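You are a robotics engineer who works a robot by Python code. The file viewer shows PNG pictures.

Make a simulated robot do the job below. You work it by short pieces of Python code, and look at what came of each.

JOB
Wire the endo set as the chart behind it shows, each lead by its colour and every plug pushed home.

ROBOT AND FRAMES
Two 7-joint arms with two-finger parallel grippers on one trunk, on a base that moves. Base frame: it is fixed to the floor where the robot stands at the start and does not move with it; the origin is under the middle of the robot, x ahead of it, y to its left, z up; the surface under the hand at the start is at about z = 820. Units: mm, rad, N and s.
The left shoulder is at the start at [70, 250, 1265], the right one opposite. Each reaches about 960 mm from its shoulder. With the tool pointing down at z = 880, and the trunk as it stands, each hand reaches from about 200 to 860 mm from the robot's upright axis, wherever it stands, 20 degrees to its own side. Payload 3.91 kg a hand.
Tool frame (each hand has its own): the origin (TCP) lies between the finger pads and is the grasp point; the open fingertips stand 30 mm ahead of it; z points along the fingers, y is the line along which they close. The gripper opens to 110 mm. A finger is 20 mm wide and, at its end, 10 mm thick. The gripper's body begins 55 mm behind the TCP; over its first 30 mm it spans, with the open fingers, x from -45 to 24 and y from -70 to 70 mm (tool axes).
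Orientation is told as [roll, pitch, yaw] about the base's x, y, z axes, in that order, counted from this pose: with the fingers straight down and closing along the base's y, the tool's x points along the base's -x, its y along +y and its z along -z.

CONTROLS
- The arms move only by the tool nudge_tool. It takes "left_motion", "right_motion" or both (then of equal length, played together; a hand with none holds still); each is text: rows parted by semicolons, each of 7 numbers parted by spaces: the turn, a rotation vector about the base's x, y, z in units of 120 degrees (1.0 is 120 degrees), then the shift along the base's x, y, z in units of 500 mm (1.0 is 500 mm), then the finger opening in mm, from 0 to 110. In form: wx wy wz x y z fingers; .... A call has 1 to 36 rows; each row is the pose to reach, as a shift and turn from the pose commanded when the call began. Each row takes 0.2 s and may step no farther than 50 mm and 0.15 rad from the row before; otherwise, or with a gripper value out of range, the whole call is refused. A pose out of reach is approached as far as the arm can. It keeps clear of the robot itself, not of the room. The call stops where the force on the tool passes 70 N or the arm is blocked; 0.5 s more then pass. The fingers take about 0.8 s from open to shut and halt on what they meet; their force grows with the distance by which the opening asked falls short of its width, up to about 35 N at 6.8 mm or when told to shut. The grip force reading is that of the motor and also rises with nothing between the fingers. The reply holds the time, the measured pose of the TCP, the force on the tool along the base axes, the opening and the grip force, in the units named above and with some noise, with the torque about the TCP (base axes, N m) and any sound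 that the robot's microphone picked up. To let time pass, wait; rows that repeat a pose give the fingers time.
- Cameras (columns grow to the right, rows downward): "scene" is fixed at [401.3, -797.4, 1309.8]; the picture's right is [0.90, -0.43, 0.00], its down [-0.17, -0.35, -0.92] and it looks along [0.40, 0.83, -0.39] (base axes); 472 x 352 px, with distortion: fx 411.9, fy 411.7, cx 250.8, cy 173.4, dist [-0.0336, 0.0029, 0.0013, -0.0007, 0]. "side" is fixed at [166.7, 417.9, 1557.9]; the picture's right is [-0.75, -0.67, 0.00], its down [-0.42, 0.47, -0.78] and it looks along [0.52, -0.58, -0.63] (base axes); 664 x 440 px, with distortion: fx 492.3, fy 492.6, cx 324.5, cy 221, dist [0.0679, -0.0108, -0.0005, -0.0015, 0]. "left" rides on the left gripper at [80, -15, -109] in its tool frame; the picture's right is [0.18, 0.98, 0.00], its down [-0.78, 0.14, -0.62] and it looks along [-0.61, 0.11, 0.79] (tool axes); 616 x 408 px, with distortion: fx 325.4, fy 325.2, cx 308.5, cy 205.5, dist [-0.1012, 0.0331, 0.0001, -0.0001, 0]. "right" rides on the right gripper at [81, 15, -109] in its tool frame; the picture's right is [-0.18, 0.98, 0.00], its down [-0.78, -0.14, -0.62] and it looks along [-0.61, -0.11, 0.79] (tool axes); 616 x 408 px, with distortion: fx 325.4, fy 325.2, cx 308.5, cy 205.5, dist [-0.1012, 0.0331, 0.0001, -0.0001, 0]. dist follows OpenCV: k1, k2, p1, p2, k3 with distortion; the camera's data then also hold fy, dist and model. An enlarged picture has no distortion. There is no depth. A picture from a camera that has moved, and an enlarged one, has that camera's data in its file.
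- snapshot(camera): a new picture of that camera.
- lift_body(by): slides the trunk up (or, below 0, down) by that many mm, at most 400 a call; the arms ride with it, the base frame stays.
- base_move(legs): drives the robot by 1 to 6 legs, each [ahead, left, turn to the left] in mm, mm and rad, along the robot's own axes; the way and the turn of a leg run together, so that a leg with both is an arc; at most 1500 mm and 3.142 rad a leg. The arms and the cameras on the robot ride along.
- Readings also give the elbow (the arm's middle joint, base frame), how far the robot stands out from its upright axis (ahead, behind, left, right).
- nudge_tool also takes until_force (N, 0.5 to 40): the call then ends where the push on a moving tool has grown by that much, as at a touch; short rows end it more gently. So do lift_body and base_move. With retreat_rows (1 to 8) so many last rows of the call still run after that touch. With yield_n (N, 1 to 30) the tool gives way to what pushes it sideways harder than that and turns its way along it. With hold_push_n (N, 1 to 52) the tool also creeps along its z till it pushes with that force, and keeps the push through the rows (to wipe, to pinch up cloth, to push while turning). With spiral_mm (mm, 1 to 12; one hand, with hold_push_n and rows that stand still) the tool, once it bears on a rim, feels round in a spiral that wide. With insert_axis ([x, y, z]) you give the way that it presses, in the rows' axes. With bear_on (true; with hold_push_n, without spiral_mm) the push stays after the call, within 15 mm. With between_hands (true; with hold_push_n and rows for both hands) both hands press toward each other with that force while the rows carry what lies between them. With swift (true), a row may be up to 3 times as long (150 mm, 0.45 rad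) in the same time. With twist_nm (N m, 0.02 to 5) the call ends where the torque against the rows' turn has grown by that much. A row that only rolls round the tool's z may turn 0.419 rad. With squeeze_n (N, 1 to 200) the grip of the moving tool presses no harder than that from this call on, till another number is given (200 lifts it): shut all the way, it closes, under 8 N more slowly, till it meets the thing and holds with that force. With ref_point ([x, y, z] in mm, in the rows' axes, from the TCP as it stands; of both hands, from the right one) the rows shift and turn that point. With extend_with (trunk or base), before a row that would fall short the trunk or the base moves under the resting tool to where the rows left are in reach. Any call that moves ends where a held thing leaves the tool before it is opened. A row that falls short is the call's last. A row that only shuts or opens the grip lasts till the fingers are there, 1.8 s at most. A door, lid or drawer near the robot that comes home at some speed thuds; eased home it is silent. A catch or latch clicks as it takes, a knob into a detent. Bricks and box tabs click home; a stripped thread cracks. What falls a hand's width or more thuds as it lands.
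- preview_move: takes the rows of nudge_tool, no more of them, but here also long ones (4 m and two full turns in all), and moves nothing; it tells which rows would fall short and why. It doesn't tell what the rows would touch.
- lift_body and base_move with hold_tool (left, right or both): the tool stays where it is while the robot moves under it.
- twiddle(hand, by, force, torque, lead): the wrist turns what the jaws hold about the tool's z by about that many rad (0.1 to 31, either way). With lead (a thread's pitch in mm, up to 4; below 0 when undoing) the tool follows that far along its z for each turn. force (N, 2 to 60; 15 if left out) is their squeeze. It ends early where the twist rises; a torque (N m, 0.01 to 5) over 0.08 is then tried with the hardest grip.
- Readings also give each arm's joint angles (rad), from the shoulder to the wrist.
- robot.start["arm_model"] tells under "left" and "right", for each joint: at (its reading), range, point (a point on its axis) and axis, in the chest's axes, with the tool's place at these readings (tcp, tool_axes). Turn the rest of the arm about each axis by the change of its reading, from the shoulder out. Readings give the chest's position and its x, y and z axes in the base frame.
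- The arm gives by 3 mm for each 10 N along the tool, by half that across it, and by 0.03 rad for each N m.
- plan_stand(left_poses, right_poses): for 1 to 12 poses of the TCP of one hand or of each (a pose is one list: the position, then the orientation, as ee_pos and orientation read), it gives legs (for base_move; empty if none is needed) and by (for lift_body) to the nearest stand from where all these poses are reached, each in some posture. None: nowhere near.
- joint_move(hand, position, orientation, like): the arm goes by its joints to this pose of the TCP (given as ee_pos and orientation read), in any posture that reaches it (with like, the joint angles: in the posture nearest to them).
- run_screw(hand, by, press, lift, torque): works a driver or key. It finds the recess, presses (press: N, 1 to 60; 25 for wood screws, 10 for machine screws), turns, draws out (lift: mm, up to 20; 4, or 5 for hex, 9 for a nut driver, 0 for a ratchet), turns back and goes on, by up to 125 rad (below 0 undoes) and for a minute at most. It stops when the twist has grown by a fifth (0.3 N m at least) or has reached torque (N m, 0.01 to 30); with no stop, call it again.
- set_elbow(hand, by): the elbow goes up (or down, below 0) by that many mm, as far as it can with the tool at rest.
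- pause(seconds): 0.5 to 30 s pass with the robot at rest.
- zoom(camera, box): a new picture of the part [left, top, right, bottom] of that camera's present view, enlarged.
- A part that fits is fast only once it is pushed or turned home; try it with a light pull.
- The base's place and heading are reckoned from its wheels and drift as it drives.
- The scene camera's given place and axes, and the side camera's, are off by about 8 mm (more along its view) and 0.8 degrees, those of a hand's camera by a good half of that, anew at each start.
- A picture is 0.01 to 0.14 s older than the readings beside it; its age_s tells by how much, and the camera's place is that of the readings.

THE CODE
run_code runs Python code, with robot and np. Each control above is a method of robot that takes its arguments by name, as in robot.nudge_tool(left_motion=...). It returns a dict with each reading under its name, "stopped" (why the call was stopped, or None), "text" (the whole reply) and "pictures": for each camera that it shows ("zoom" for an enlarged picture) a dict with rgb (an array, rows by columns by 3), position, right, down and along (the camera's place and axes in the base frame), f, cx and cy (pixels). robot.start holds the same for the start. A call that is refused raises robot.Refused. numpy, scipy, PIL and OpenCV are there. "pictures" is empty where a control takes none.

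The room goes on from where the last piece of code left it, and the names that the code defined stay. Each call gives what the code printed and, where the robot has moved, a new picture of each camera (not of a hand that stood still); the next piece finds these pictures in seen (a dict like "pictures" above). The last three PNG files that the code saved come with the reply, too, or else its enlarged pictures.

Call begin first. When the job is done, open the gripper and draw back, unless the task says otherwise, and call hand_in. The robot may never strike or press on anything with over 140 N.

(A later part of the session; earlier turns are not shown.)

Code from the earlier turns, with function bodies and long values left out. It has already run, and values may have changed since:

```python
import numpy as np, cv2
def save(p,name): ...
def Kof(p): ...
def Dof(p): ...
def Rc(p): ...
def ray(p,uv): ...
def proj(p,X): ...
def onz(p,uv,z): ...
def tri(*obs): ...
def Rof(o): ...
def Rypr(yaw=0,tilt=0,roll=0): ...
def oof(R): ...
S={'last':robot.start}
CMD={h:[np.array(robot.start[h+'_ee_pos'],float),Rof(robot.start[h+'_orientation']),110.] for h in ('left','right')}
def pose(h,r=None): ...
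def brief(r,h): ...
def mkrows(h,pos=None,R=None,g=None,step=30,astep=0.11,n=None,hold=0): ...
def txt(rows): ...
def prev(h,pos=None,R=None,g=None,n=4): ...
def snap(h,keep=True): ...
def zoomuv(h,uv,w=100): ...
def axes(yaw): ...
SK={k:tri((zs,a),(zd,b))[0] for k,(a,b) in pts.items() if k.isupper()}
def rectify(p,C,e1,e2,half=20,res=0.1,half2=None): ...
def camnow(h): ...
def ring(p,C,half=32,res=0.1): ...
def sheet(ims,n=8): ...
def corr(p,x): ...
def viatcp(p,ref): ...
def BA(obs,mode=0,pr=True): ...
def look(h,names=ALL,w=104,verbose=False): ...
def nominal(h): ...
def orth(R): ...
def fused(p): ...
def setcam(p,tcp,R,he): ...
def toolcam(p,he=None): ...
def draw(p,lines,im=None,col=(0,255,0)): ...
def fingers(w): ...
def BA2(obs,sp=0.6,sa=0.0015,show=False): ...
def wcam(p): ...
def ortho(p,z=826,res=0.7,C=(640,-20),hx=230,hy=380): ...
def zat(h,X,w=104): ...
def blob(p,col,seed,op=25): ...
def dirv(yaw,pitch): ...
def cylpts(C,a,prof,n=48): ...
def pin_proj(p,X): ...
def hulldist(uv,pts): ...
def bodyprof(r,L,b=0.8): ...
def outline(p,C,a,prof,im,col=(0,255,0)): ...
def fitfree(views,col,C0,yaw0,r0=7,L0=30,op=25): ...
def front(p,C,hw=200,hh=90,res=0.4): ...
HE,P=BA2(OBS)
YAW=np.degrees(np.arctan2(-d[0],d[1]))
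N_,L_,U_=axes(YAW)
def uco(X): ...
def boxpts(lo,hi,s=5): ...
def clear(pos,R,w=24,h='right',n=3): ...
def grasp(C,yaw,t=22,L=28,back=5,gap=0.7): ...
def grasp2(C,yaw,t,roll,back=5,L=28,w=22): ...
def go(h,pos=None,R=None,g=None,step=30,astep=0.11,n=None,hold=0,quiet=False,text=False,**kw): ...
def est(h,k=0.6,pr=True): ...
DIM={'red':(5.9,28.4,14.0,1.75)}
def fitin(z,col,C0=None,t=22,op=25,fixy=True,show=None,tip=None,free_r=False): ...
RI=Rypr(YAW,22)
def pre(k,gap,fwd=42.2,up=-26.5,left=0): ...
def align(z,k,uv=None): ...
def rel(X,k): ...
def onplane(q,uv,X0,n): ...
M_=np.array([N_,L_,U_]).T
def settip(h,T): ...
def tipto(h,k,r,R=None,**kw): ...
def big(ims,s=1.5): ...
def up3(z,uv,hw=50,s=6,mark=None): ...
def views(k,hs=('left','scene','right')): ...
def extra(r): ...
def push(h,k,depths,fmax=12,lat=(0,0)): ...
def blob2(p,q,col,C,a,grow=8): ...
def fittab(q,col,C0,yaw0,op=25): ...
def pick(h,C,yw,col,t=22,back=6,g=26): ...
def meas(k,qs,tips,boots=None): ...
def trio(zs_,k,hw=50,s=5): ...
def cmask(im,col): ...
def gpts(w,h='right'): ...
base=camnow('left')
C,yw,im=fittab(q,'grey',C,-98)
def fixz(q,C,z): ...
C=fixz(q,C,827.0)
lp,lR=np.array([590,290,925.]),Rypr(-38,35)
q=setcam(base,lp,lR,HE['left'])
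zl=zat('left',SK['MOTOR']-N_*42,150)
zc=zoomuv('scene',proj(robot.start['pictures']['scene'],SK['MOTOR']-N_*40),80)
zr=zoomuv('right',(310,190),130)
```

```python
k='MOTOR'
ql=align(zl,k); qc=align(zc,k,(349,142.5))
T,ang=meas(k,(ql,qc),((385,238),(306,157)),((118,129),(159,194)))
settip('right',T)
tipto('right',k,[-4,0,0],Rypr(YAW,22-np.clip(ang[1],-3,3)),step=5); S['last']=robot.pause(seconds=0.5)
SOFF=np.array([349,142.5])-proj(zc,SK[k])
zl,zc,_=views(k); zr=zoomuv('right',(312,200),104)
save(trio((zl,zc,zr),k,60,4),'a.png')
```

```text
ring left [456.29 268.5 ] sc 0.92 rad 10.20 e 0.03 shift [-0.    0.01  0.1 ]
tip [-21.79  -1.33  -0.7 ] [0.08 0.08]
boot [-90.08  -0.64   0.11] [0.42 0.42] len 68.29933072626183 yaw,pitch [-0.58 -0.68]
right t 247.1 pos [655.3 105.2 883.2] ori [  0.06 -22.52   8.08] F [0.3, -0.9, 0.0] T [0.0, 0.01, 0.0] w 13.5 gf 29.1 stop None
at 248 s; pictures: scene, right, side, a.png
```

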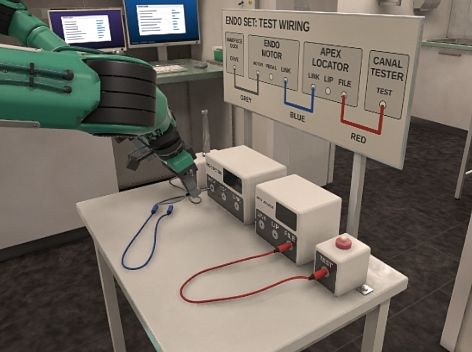

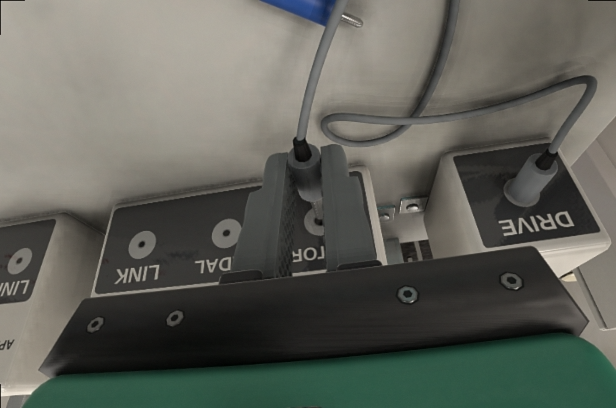

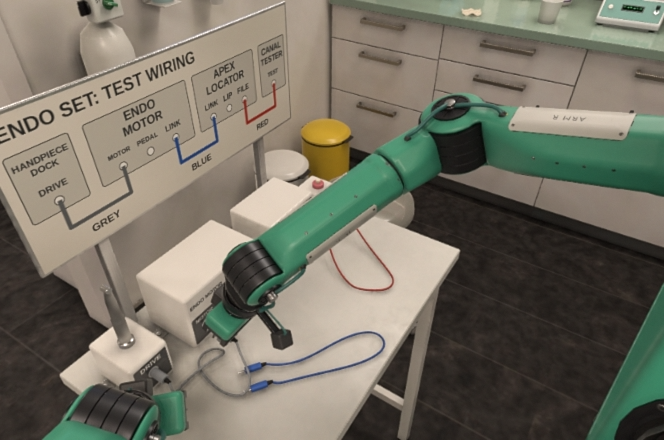

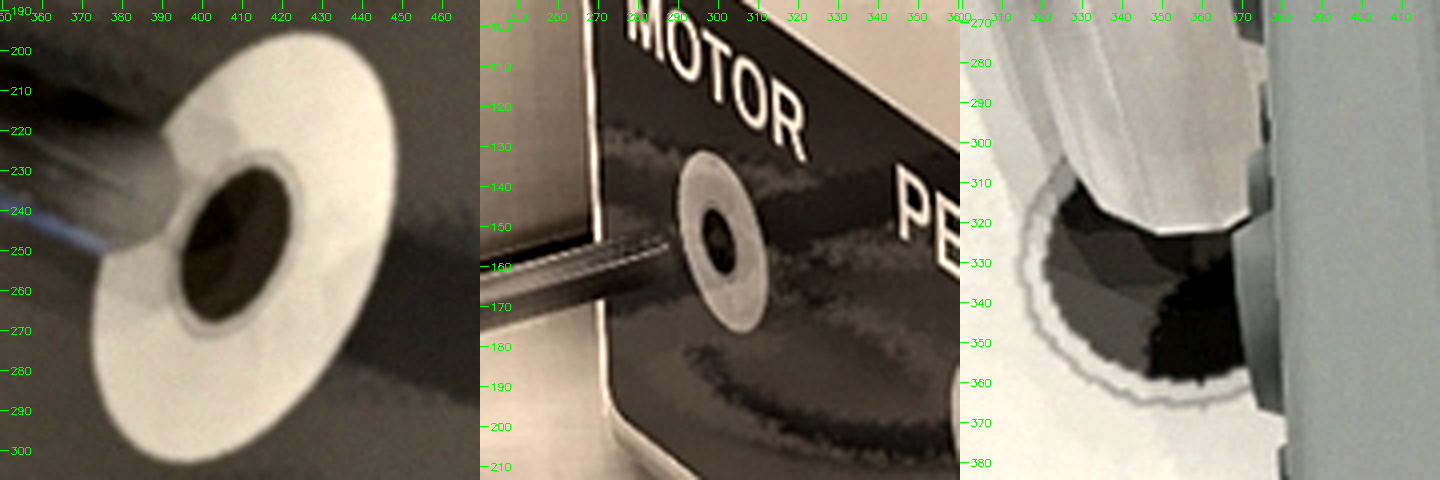

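```python
ql=align(zl,k); qc=align(zc,k,(301.3,153.8)); qr=align(zr,k,(353,329))
T,=meas(k,(ql,qc,qr),((376,232),(283,158),(354,290)))
settip('right',T+N_*3.17)
push('right',k,[-1.5,1,3,5,8,11,14,17,20,23,26,28,30,31.5,33,34.5,36,37.5],20)
zl,zc,_=views(k); zr=zoomuv('right',(310,180),130); save(big([zl['rgb'],zc['rgb'],zr['rgb']]),'a.png')
```

```text
ring left [410.   249.05] sc 0.87 rad 10.15 e 0.03 shift [-0.    0.03  0.18]
tip [-8.44  1.15 -0.1 ] [0.09 0.17 0.17]
d -1.5 tip read [-1.91 -1.6  -0.12] F [ 0.14 -0.42  0.1 ] T [0.01 0.01 0.  ] w 13.5 []
d 1.0 tip read [ 0.8  -0.38 -0.08] F [-0.64 -0.21  0.1 ] T [0.   0.   0.03] w 13.5 []
d 3.0 tip read [1.46 0.68 0.45] F [-2.42  2.87 -1.8 ] T [0.06 0.15 0.08] w 13.5 []
d 5.0 tip read [ 3.58  0.06 -0.75] F [-1.63  2.76 -1.5 ] T [0.04 0.16 0.12] w 13.5 []
d 8.0 tip read [ 7.65  0.92 -0.67] F [-1.3   3.62 -1.8 ] T [0.07 0.06 0.17] w 13.5 []
d 11.0 tip read [ 9.14 -0.2   0.56] F [-1.54  2.64 -3.  ] T [0.04 0.18 0.16] w 13.5 []
d 14.0 tip read [13.18  0.26  1.24] F [-2.12  0.71 -1.6 ] T [0.03 0.15 0.04] w 13.5 []
d 17.0 tip read [14.5   0.41 -0.36] F [-2.4   1.56 -1.3 ] T [0.03 0.15 0.09] w 13.5 []
d 20.0 tip read [17.8   0.04 -0.46] F [-6.75  0.86  1.  ] T [0.01 0.13 0.07] w 13.5 []
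d 23.0 tip read [18.46  1.31  0.33] F [-11.41  -0.7    0.2 ] T [0.01 0.23 0.  ] w 13.5 []
d 26.0 tip read [21.14  0.08 -0.51] F [-9.46  0.24  1.6 ] T [0.01 0.2  0.01] w 13.5 []
d 28.0 tip read [25.82 -1.1  -0.01] F [-8.47  0.8   0.8 ] T [0.01 0.19 0.04] w 13.5 []
d 30.0 tip read [26.85  0.67 -0.11] F [-8.41  1.2   0.5 ] T [0.06 0.19 0.08] w 13.5 []
d 31.5 tip read [28.37  0.66 -1.11] F [-9.69  0.78  0.5 ] T [0.01 0.22 0.1 ] w 13.5 ['heard: snap']
d 33.0 tip read [28.95  1.06 -0.23] F [-9.36  0.22 -1.5 ] T [-0.    0.28 -0.01] w 13.4 []
d 34.5 tip read [28.93  0.96 -0.13] F [-11.37   0.31  -0.4 ] T [0.04 0.28 0.01] w 13.5 []
d 36.0 tip read [28.92  1.12 -0.19] F [-17.54   0.28   1.5 ] T [-0.01  0.26 -0.02] w 13.5 []
NOTE: resync None
d 37.5 tip read [29.01  1.21 -0.14] F [-20.87  -1.16   2.  ] T [-0.07  0.33 -0.04] w 13.4 []
at 264 s; pictures: scene, right, side, a.png
```

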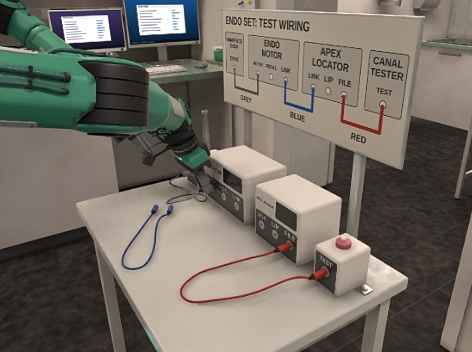

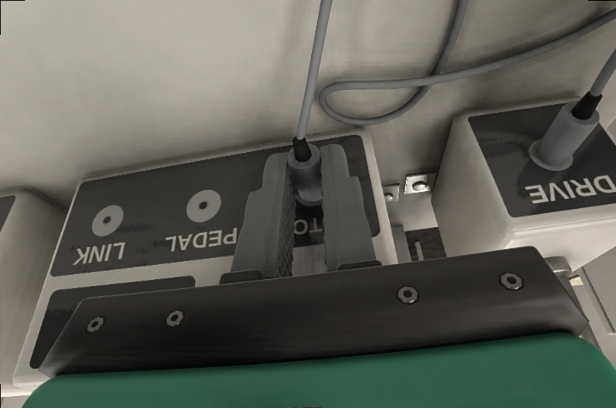

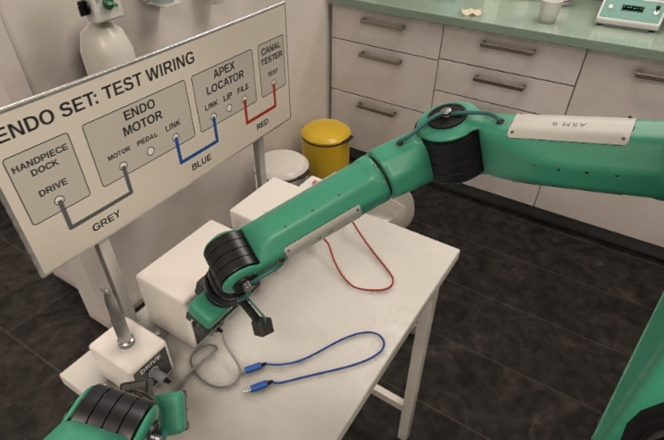

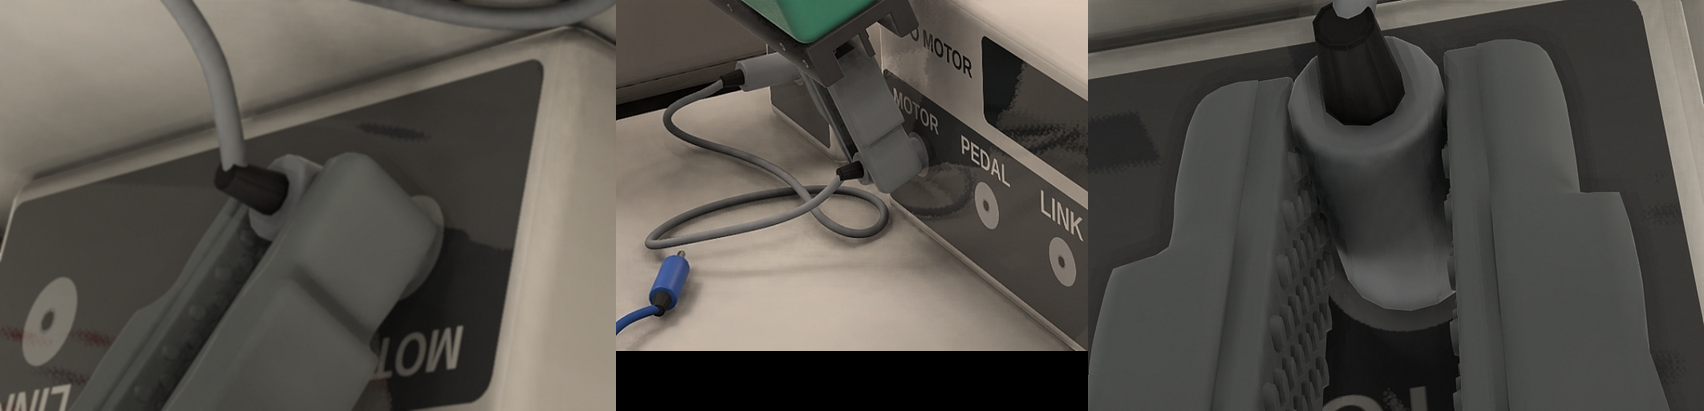

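```python
go('right',CMD['right'][0]-N_*7.5,step=2,hold=2)
go('right',g=32,hold=3)
go('right',CMD['right'][0]-N_*20+U_*55,step=10); est('right',1.0); est('right')
zl=zat('left',SK['MOTOR']-N_*20,130); zc=zoomuv('scene',(203,198),80)
save(big([zl['rgb'],zc['rgb']]),'b.png')
go('left',[520,400,1040],Rypr(-10,25))
go('right',[600,110,1000],Rypr(10,0),g=110); est('right')
p=wcam(snap('right')); save(ortho(p,res=0.35,C=(600,120),hx=120,hy=180),'a.png')
BV=[wcam(zat('right',[585,117,826],170))]
```

```text
NOTE: resync None
right t 265.2 pos [689.2 110.5 884.3] ori [  0.06 -22.12   8.08] F [-3.7, -0.2, -0.8] T [-0.03, 0.19, 0.06] w 13.5 gf 28.8 stop None
right t 266.4 pos [691.9 108.9 884.7] ori [ -0.11 -22.4    8.31] F [-0.8, -0.9, 0.0] T [0.02, -0.02, -0.02] w 31.7 gf 0.1 stop None
right t 268.0 pos [671.7 105.2 941. ] ori [ -0.06 -22.46   8.31] F [-0.4, -0.2, 0.3] T [0.0, -0.01, 0.04] w 31.7 gf 0.0 stop None
  est-cmd [ 1.6  -1.86  0.69] [-0.21  0.18  0.11] F [-0.6, -0.1, 0.0]
  est-cmd [-0.    0.05 -0.1 ] [-0.11  0.09  0.06] F [-0.2, 0.3, 0.1]
left t 270.7 pos [ 518.   398.8 1040.1] ori [  0.11 -24.29  -9.8 ] F [-0.3, 0.6, 0.1] T [-0.03, 0.0, -0.01] w 3.3 gf 0.1 stop None
right t 272.0 pos [ 600.   109.7 1000. ] ori [0.23 0.   9.68] F [-0.6, -0.5, 0.0] T [0.01, 0.01, -0.03] w 109.7 gf 0.1 stop None
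  est-cmd [ 0.41  0.21 -0.45] [ 0.22  0.07 -0.37] F [-0.6, -1.1, 0.0]
at 273 s; pictures: scene, right, left, side, b.png, a.png
```

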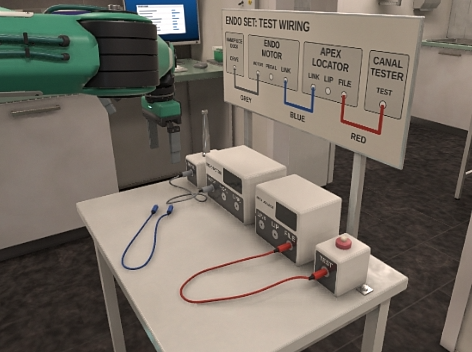

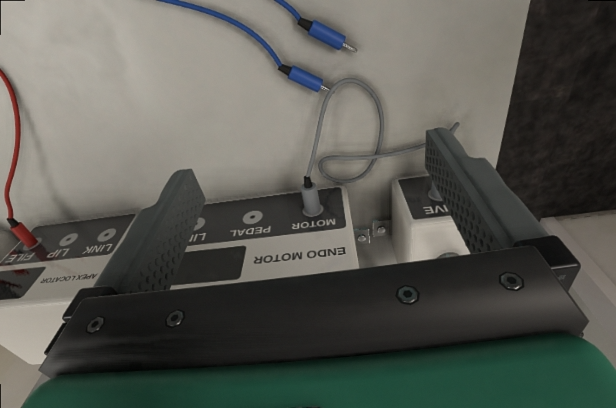

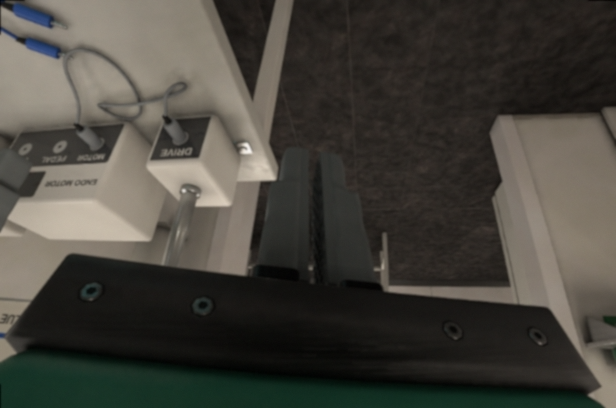

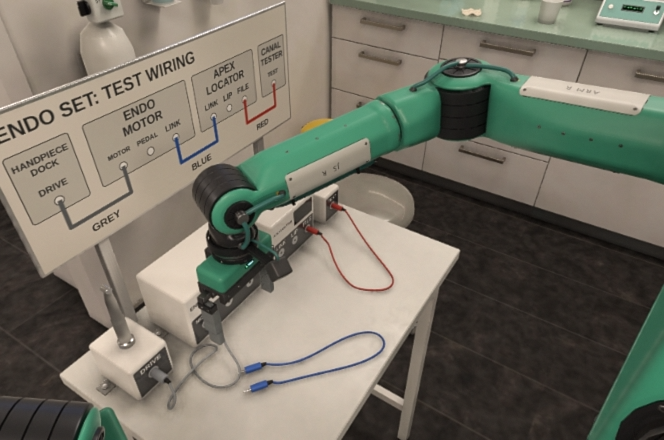

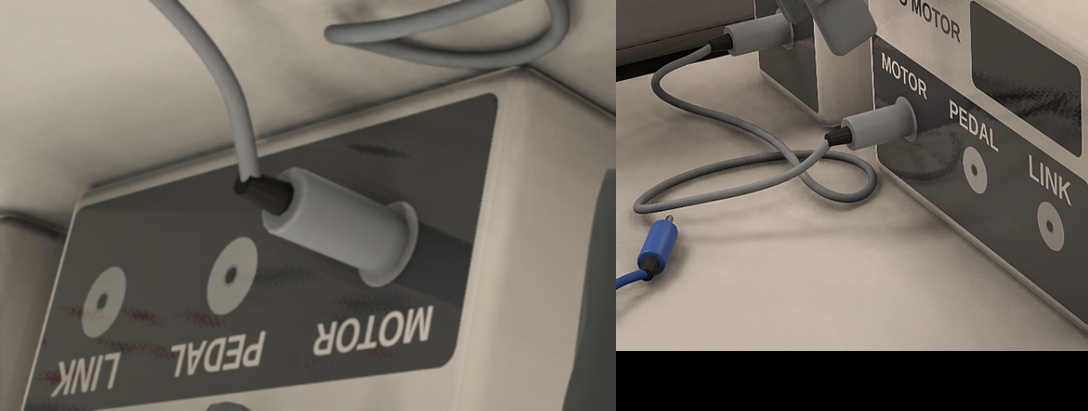

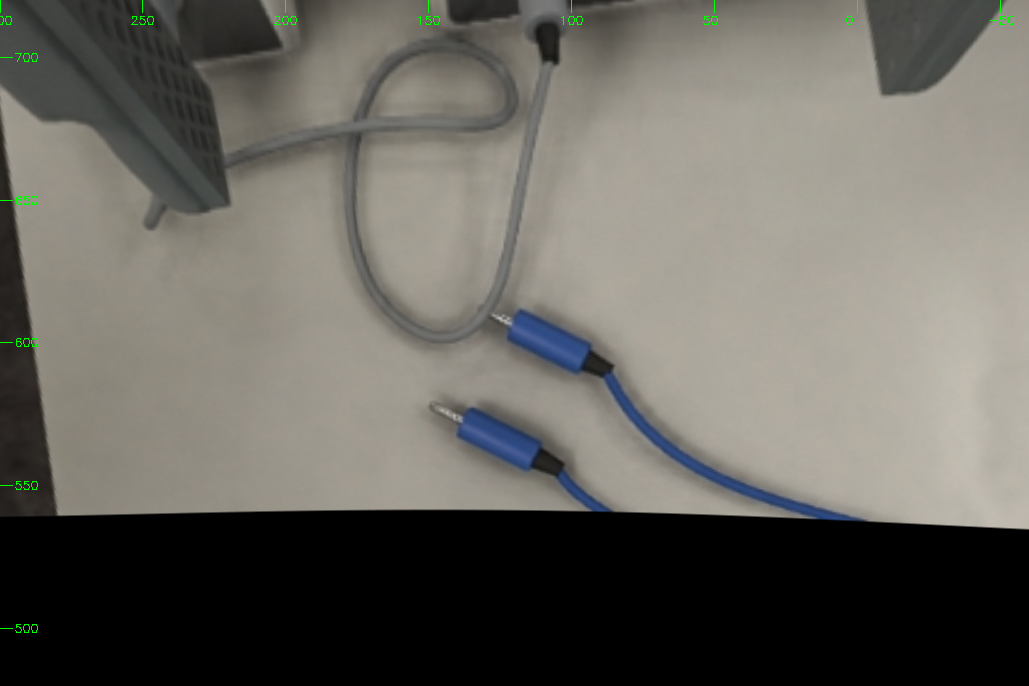

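```python
C=np.array([600,108,826.]); gp,gR=grasp(C,63,22,28.4,6); print(clear(gp,gR,26)); prev('right',gp+[0,0,60],gR); prev('right',gp,gR)
```

```text
[(63.1, 'body1', 'motor'), (63.6, 'body2', 'motor'), (88.5, 'fing', 'motor')]
every row is in reach
every row is in reach
at 273 s; pictures: scene, side
```

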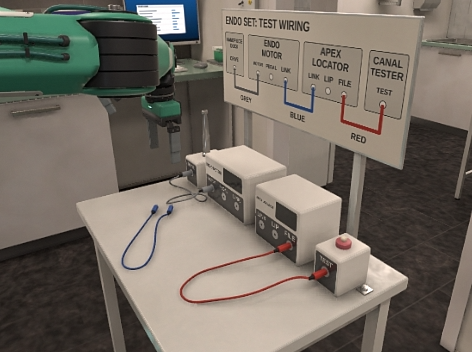

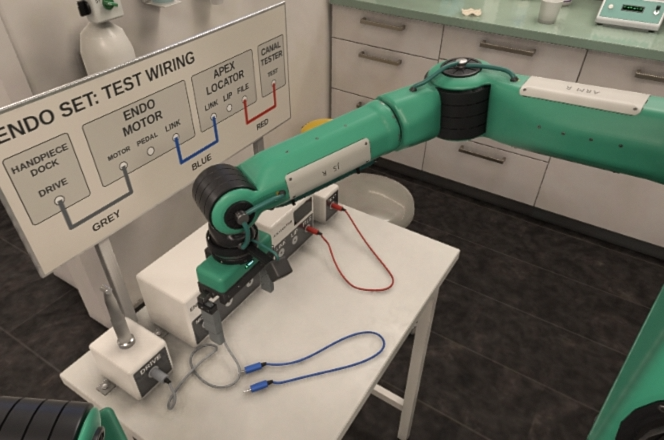

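```python
a=axes(63)[0]
go('right',gp+[0,0,80]-a*15,gR,g=24); est('right')
go('right',gp+[0,0,42]-a*8,gR); est('right')
q=wcam(zat('right',C,170)); BV.append(q)
xb=fitfree(BV,'blue',C,63,6,28,op=21)
DIM['blue']=(5.9,28.4,14.0,1.75)
C,yw,im=fittab(q,'blue',C,63); C=fixz(q,C,825.8); gp,gR=grasp(C,yw,22,28.4,6)
draw(q,[gp+np.array(l)@gR.T for l in fingers(24)],im,(255,128,0)); save(im,'a.png'); print(C)
```

```text
right t 274.9 pos [587.1  83.2 931.8] ori [ -0.06 -22.06  63.03] F [-0.4, -0.1, -0.4] T [-0.01, -0.01, -0.02] w 24.4 gf 0.1 stop None
  est-cmd [-0.8   0.62 -0.85] [-0.11 -0.07 -0.16] F [0.0, 0.7, 0.4]
right t 276.1 pos [590.5  89.9 894.3] ori [ -0.11 -21.94  62.97] F [0.2, 0.2, 0.7] T [-0.02, 0.01, -0.02] w 24.4 gf 0.1 stop None
  est-cmd [-1.28 -0.79 -0.15] [-0.15 -0.08 -0.09] F [-0.1, -0.7, -0.4]
C [600.14 108.37 827.09] yaw,pitch [62.97 -5.32] r,L [ 5.85 27.55] rms 1.1403302717146266
C [600.04 107.99 825.98] yaw 63.8 rms 0.42
[600.14 108.14 825.8 ]
at 277 s; pictures: scene, right, side, a.png
```

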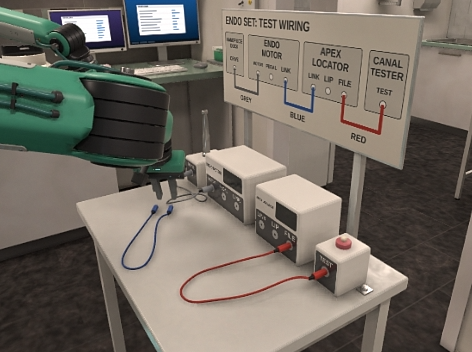

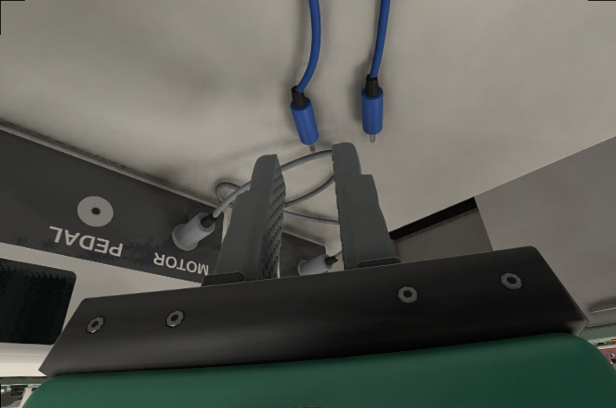

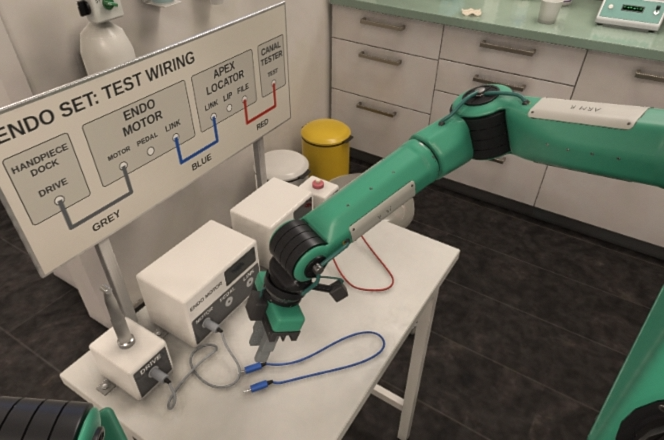

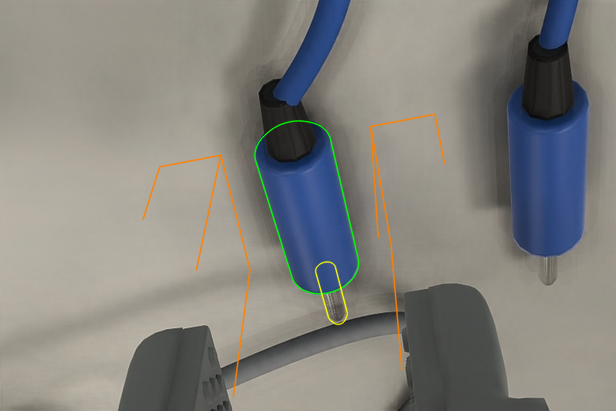

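```python
if pick('right',C,yw,'blue',g=24):
    z0=zoomuv('right',(305,170),104)
    go('right',CMD['right'][0]-a*18+[0,0,5],step=6)
    go('right',CMD['right'][0]-a*10+[5,0,50],step=10)
    go('right',[640,-30,920],Rypr(30,22),step=15,astep=0.08)
    go('right',pre('LINK2',22,41,-25.5),RI,step=12,astep=0.08); est('right')
    z1=zoomuv('right',(305,170),104); save(big([z0['rgb'],z1['rgb']]),'b.png')
lp,lR=np.array([612,85,918.]),Rypr(-50,38)
q=setcam(base,lp,lR,HE['left']); print(proj(q,[SK['LINK2'],SK['LINK2']-N_*80]),clear(lp,lR,4,'left')); prev('left',lp,lR)
```

```text
clear [(62.6, 'body1', 'motor'), (63.1, 'body2', 'motor'), (88.9, 'fing', 'motor')]
  est-cmd [ 0.16  0.36 -0.06] [ 0.07 -0.06  0.04] F [-0.3, 0.3, 0.3]
NOTE: resync stopped in row 9 (right hand): the force on the tool changed by as much as was asked; the commanded pose now lies on the row's line, as far along as the tool got
touch True [ 0.5  -0.1  -1.66]
[0.1, -0.1, -0.1]
right t 284.2 pos [594.8  98.2 853.3] ori [ -0.06 -22.06  63.94] F [-0.7, -0.8, -0.2] T [-0.02, -0.01, 0.02] w 10.6 gf 35.1 stop None
right t 285.4 pos [586.   82.2 857.7] ori [  0.06 -22.06  63.94] F [0.5, -0.2, 0.3] T [-0.01, -0.03, -0.01] w 10.6 gf 35.1 stop None
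right t 287.1 pos [587.4  72.7 908. ] ori [  0.06 -22.06  63.94] F [-0.8, 0.3, 0.1] T [-0.01, -0.02, -0.01] w 10.6 gf 34.7 stop None
right t 289.2 pos [640.  -29.4 920.6] ori [ -0.06 -21.72  29.91] F [-0.2, 0.2, -0.5] T [0.0, 0.03, 0.01] w 10.6 gf 34.8 stop None
right t 291.3 pos [ 683.7 -116.7  885.4] ori [  0.11 -22.29   7.96] F [0.7, -0.3, 0.6] T [0.02, -0.03, -0.01] w 10.6 gf 35.1 stop None
  est-cmd [-0.74 -0.56  0.49] [ 0.14 -0.22  0.01] F [-0.5, 0.2, 1.0]
[[268.06 203.13]
 [200.43 182.97]] [(71.8, 'body1', 'motor'), (80.4, 'fing', 'motor'), (92.1, 'body2', 'motor')]
every row is in reach
at 292 s; pictures: scene, right, side, b.png
```

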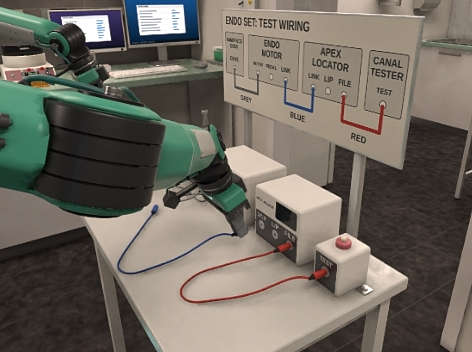

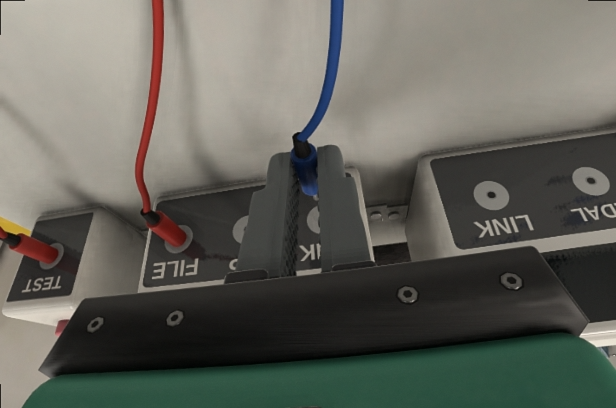

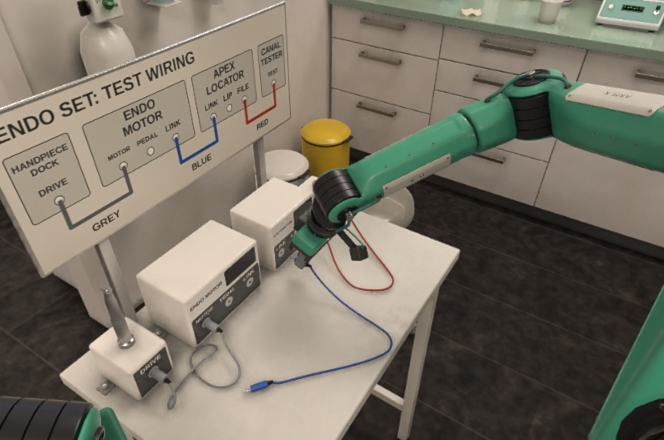

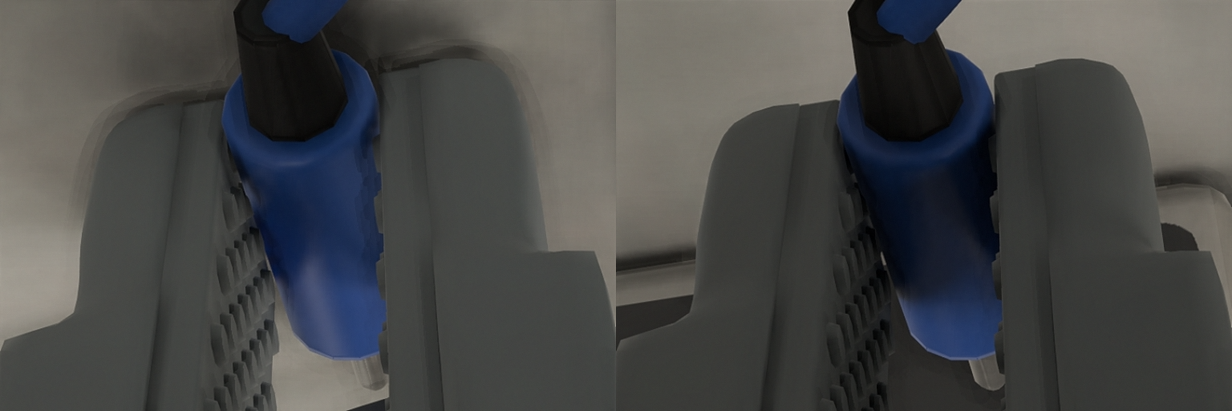

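```python
k='LINK2'
lp,lR=np.array([612,95,925.]),Rypr(-44,38)
go('left',[560,220,1000],Rypr(-30,33)); go('left',lp,lR); est('left')
zl=zat('left',SK[k]-N_*35,120); zc=zoomuv('scene',proj(robot.start['pictures']['scene'],SK[k]-N_*35),80)
save(big([zl['rgb'],zc['rgb']]),'a.png')
```

```text
left t 293.8 pos [ 557.1  219.2 1000.3] ori [  0.17 -32.6  -30.02] F [-0.5, -0.3, -0.4] T [0.03, 0.02, -0.01] w 3.3 gf 0.0 stop None
left t 296.0 pos [609.8  95.2 924.1] ori [  0.23 -37.36 -43.89] F [-0.6, -0.7, 0.2] T [0.01, -0.01, 0.01] w 3.3 gf 0.0 stop None
  est-cmd [-2.4   0.39 -0.65] [0.56 0.37 0.21] F [1.1, 0.9, 0.3]
at 297 s; pictures: scene, left, side, a.png
```

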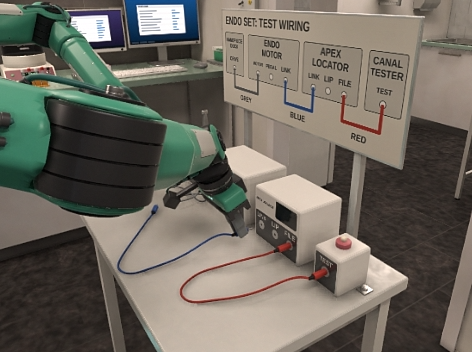

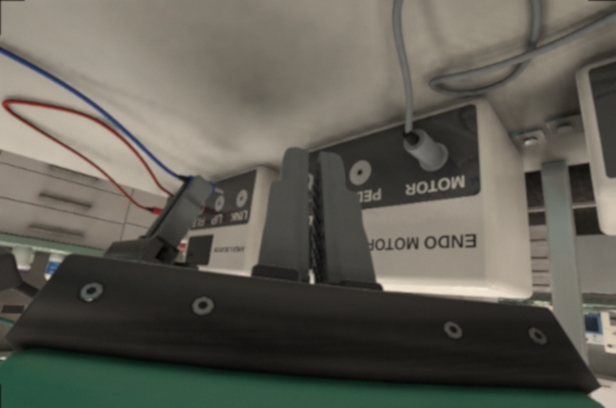

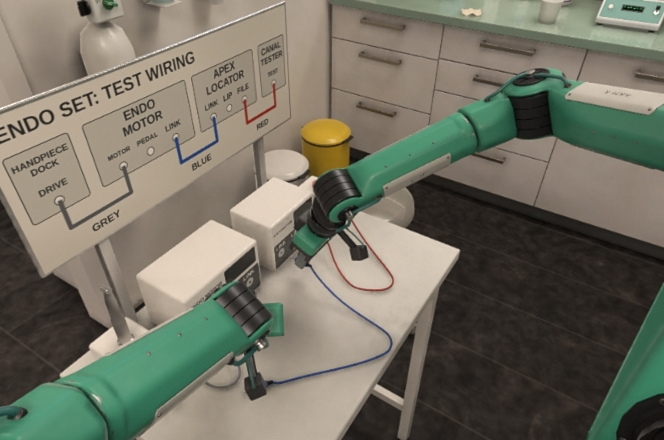

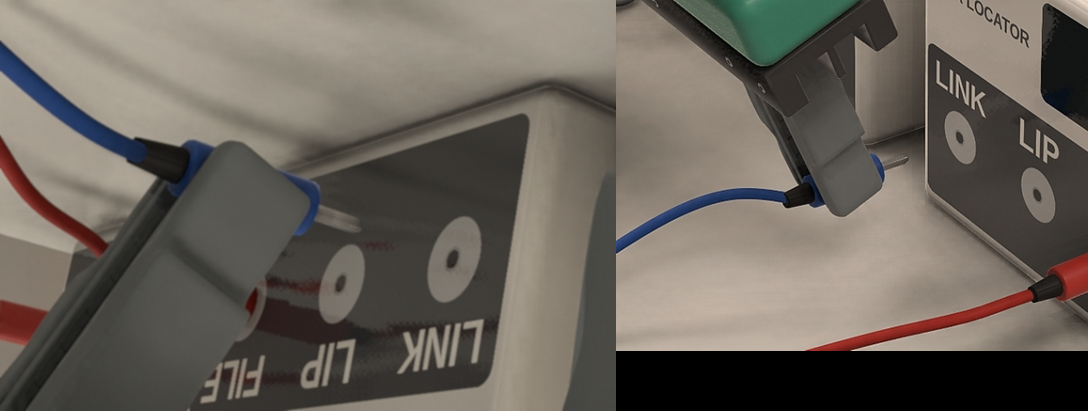

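```python
ql=align(zl,k); qc=align(zc,k,(344,137.5))
T,ang=meas(k,(ql,qc),((360,227),(292,159)),((134,150),(168,200)))
settip('right',T)
tipto('right',k,[-4,0,0],Rypr(YAW,22-np.clip(ang[1],-3,3)),step=5); S['last']=robot.pause(seconds=0.5)
SOFF=np.array([344,137.5])-proj(zc,SK[k])
zl,zc,_=views(k); zr=zoomuv('right',(312,195),104)
save(trio((zl,zc,zr),k,50,5),'a.png')
```

```text
ring left [453.45 258.72] sc 0.93 rad 10.14 e 0.01 shift [-0.15  1.08  0.9 ]
tip [-23.92  -1.26  -0.6 ] [0.12 0.12]
boot [-75.83  -0.17  -0.68] [0.33 0.33] len 51.91359684506665 yaw,pitch [-1.2   0.09]
right t 297.9 pos [ 705.  -110.8  887. ] ori [  0.34 -21.77   7.96] F [-0.7, -0.5, -0.4] T [-0.01, 0.02, -0.01] w 10.6 gf 34.5 stop None
at 298 s; pictures: scene, right, side, a.png
```

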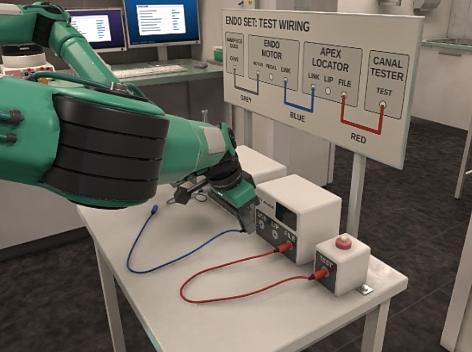

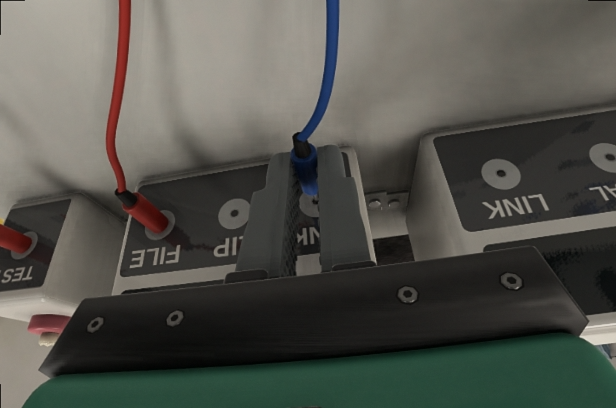

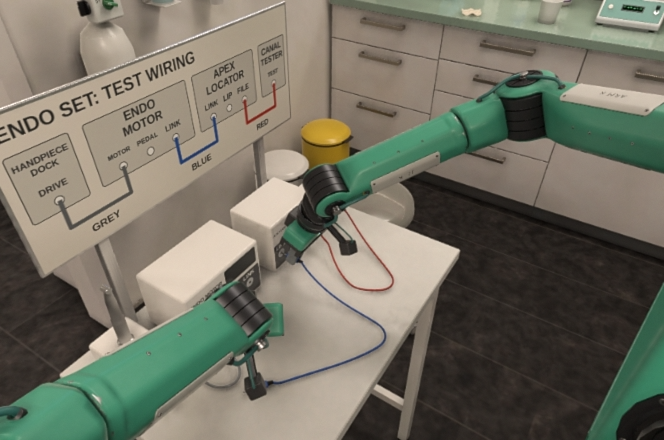

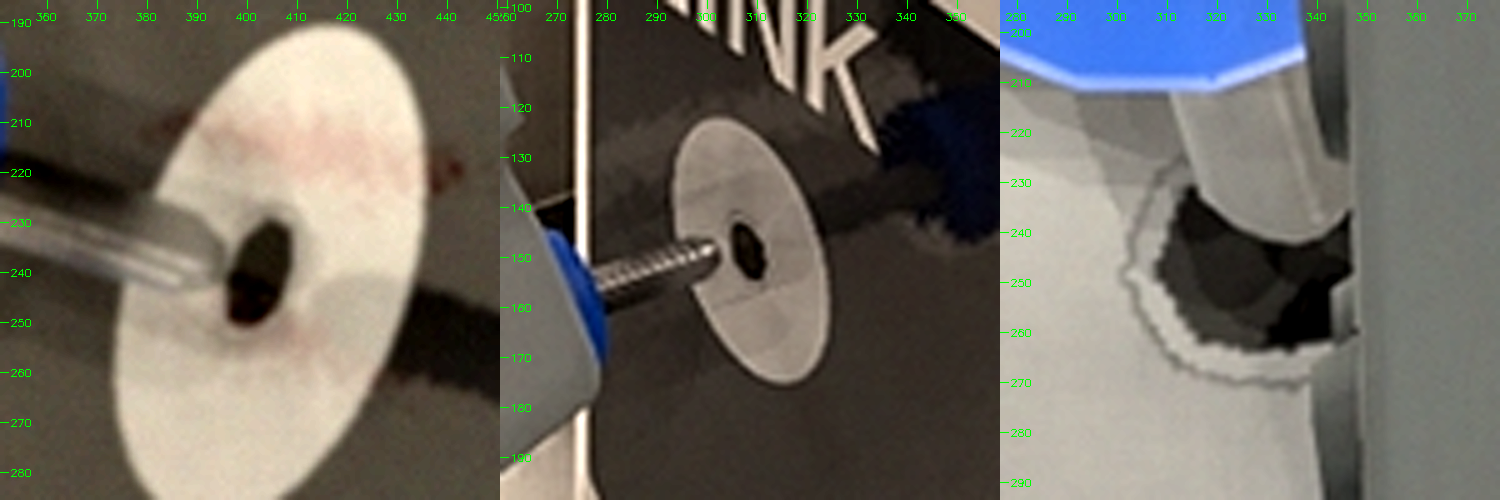

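```python
ql=align(zl,k); qc=align(zc,k,(309,148.6)); qr=align(zr,k,(329,247))
T,=meas(k,(ql,qc,qr),((386.5,234.5),(298.5,150.7),(333,225)))
settip('right',T+N_*1.75)
def push(h,k,depths,fmax=12,lat=(0,0)):
    for d in depths:
        R=CMD[h][1]; tgt=SK[k]+M_@np.array([d,*lat],float)-R@S['tip']
        r=go(h,tgt,R,step=1.5,hold=2,quiet=True)
        if not r['stopped']: CMD[h][0]=tgt; CMD[h][1]=R
        F=np.array(r[h+'_contact_force'])@M_; p,R=pose(h)
        print('d %.1f'%d,'tip read',rel(p+R@S['tip'],k),'F',F,'w',r[h+'_gripper_width'],extra(r))
        if abs(F[0])>fmax or np.hypot(F[1],F[2])>8 or r['stopped']: break
    return d
if push('right',k,[-1,1,3,5,8],7)==8: push('right',k,[11,13,15,16.5,18,19.5,21],17)
zl,zc,zr=views(k); save(big([zl['rgb'],zc['rgb'],zr['rgb']]),'a.png')
```

```text
ring left [404.05 240.22] sc 0.89 rad 10.11 e 0.02 shift [-0.15  1.04  0.91]
tip [-4.37  0.78  0.24] [0.2  0.17 0.25]
d -1.0 tip read [-0.93  0.36  2.1 ] F [-0.35 -0.35 -1.  ] w 10.6 []
d 1.0 tip read [ 0.01 -0.1   2.2 ] F [ 0.28 -0.14  0.1 ] w 10.6 []
d 3.0 tip read [ 3.2  -0.15  0.96] F [-0.86  0.33 -1.2 ] w 10.6 []
d 5.0 tip read [4.81 0.01 1.36] F [-4.11 -1.94 -0.7 ] w 10.6 []
d 8.0 tip read [ 8.23 -0.47  1.38] F [-3.95 -0.75 -0.3 ] w 10.6 []
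d 11.0 tip read [8.89 0.08 0.77] F [-7.1  -0.91  1.5 ] w 10.6 []
d 13.0 tip read [10.51 -0.1   0.25] F [-10.05  -1.8    0.9 ] w 10.6 []
d 15.0 tip read [11.95 -0.3  -0.11] F [-8.1  -2.28  0.2 ] w 10.6 []
d 16.5 tip read [13.6  -0.67 -0.27] F [-9.64 -3.17  1.5 ] w 10.6 ['heard: snap']
d 18.0 tip read [14.59  0.57  1.53] F [-10.85  -3.1    1.7 ] w 10.6 []
d 19.5 tip read [14.69  0.67  1.63] F [-14.31  -3.31   1.9 ] w 10.6 []
d 21.0 tip read [14.63  0.75  1.65] F [-16.91  -2.44   2.4 ] w 10.6 []
at 309 s; pictures: scene, right, side, a.png
```

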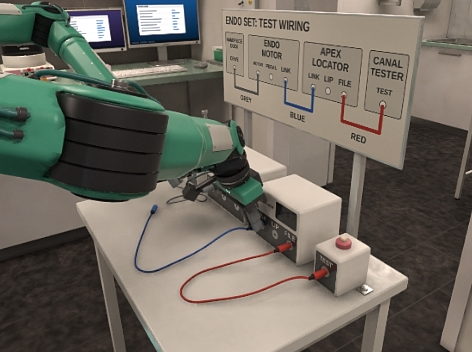

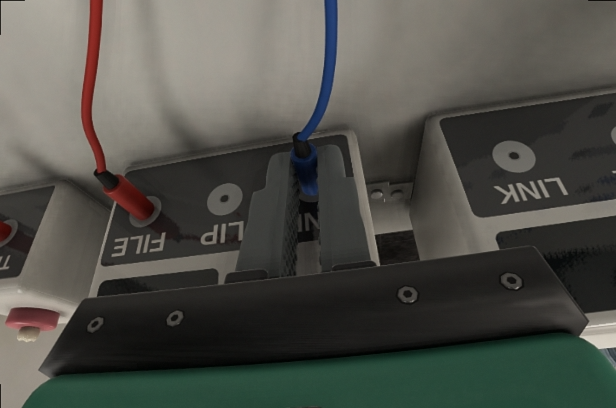

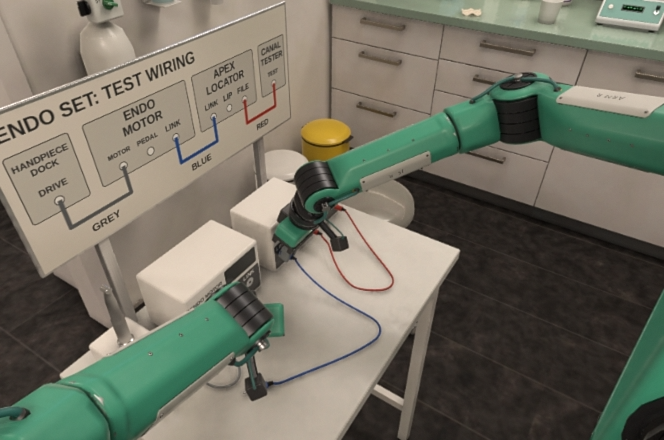

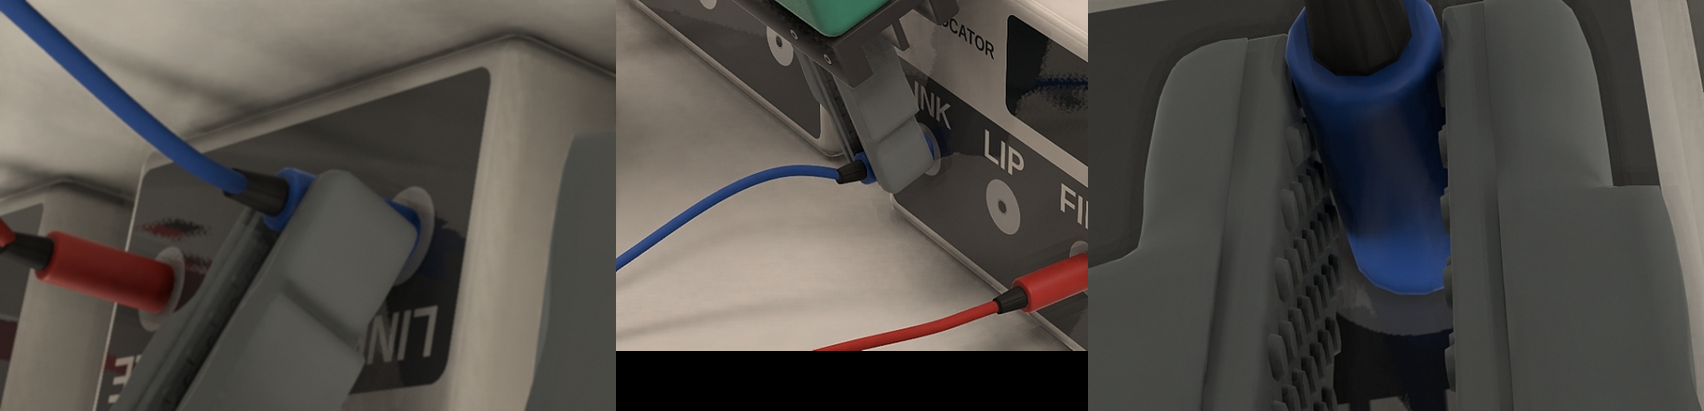

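```python
push('right',k,[17,14.8],40,lat=(-0.4,0))
go('right',g=30,hold=3)
go('right',CMD['right'][0]-N_*20+U_*55,step=10); est('right')
zl=zat('left',SK[k]-N_*20,110); zc=zoomuv('scene',(256,225),80)
save(big([zl['rgb'],zc['rgb']]),'b.png')
go('left',[560,220,1010],Rypr(-30,33)); go('left',[520,400,1040],Rypr(-10,25))
C=np.array([567,125,826.]); gp,gR=grasp(C,63,22,28.4,6)
go('right',[620,-20,970],Rypr(30,22)); go('right',gp+[0,0,80],gR,g=26); est('right')
go('right',gp+[0,0,42],gR); est('right')
q=wcam(zat('right',C,170)); C,yw,im=fittab(q,'blue',C,63); C=fixz(q,C,825.8); gp,gR=grasp(C,yw,22,28.4,6)
draw(q,[gp+np.array(l)@gR.T for l in fingers(26)],im,(255,128,0)); save(im,'a.png'); print(C)
```

```text
d 17.0 tip read [14.7   0.57  1.67] F [-11.    -2.77  -0.6 ] w 10.6 []
d 14.8 tip read [14.69  0.72  1.76] F [-3.17 -2.38 -2.2 ] w 10.6 []
right t 312.6 pos [ 721.9 -109.3  887. ] ori [  0.46 -21.83   7.85] F [0.5, -0.1, 0.4] T [-0.01, -0.01, 0.03] w 29.7 gf 0.0 stop None
right t 314.2 pos [ 700.2 -113.3  942.2] ori [  0.46 -21.83   7.85] F [0.3, 0.1, -0.2] T [0.0, -0.01, -0.01] w 29.7 gf 0.1 stop None
  est-cmd [ 0.15 -0.3   1.32] [ 0.45  0.16 -0.13] F [-0.1, 0.4, 0.8]
left t 316.5 pos [ 559.9  220.6 1010.2] ori [  0.23 -32.66 -30.08] F [-0.9, -0.4, -0.9] T [-0.01, -0.03, 0.02] w 3.3 gf 0.0 stop None
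left t 318.8 pos [ 518.5  401.2 1038.9] ori [  0.17 -24.58  -9.97] F [-0.5, 0.2, 0.0] T [-0.02, 0.02, -0.01] w 3.3 gf 0.0 stop None
right t 321.0 pos [619.2 -19.2 970.8] ori [ -0.29 -21.89  30.25] F [-0.3, 0.3, -0.4] T [0.03, 0.01, 0.04] w 29.7 gf 0.1 stop None
right t 322.7 pos [561.8 115.6 931.7] ori [ -0.23 -21.77  63.2 ] F [0.2, 0.3, -0.4] T [-0.01, -0.02, 0.0] w 25.7 gf 0.1 stop None
  est-cmd [ 0.37  1.62 -0.73] [-0.22  0.    0.08] F [0.8, -0.2, -0.2]
right t 323.9 pos [562.2 114.1 894.4] ori [ -0.06 -21.83  63.14] F [0.1, 0.0, 0.4] T [-0.01, 0.0, -0.01] w 25.7 gf 0.0 stop None
  est-cmd [ 0.57 -0.23  0.18] [-0.26  0.03  0.03] F [-1.1, -0.6, -0.5]
C [564.86 126.17 826.07] yaw 63.4 rms 0.45
[565.   126.38 825.8 ]
at 324 s; pictures: scene, right, left, side, b.png, a.png
```

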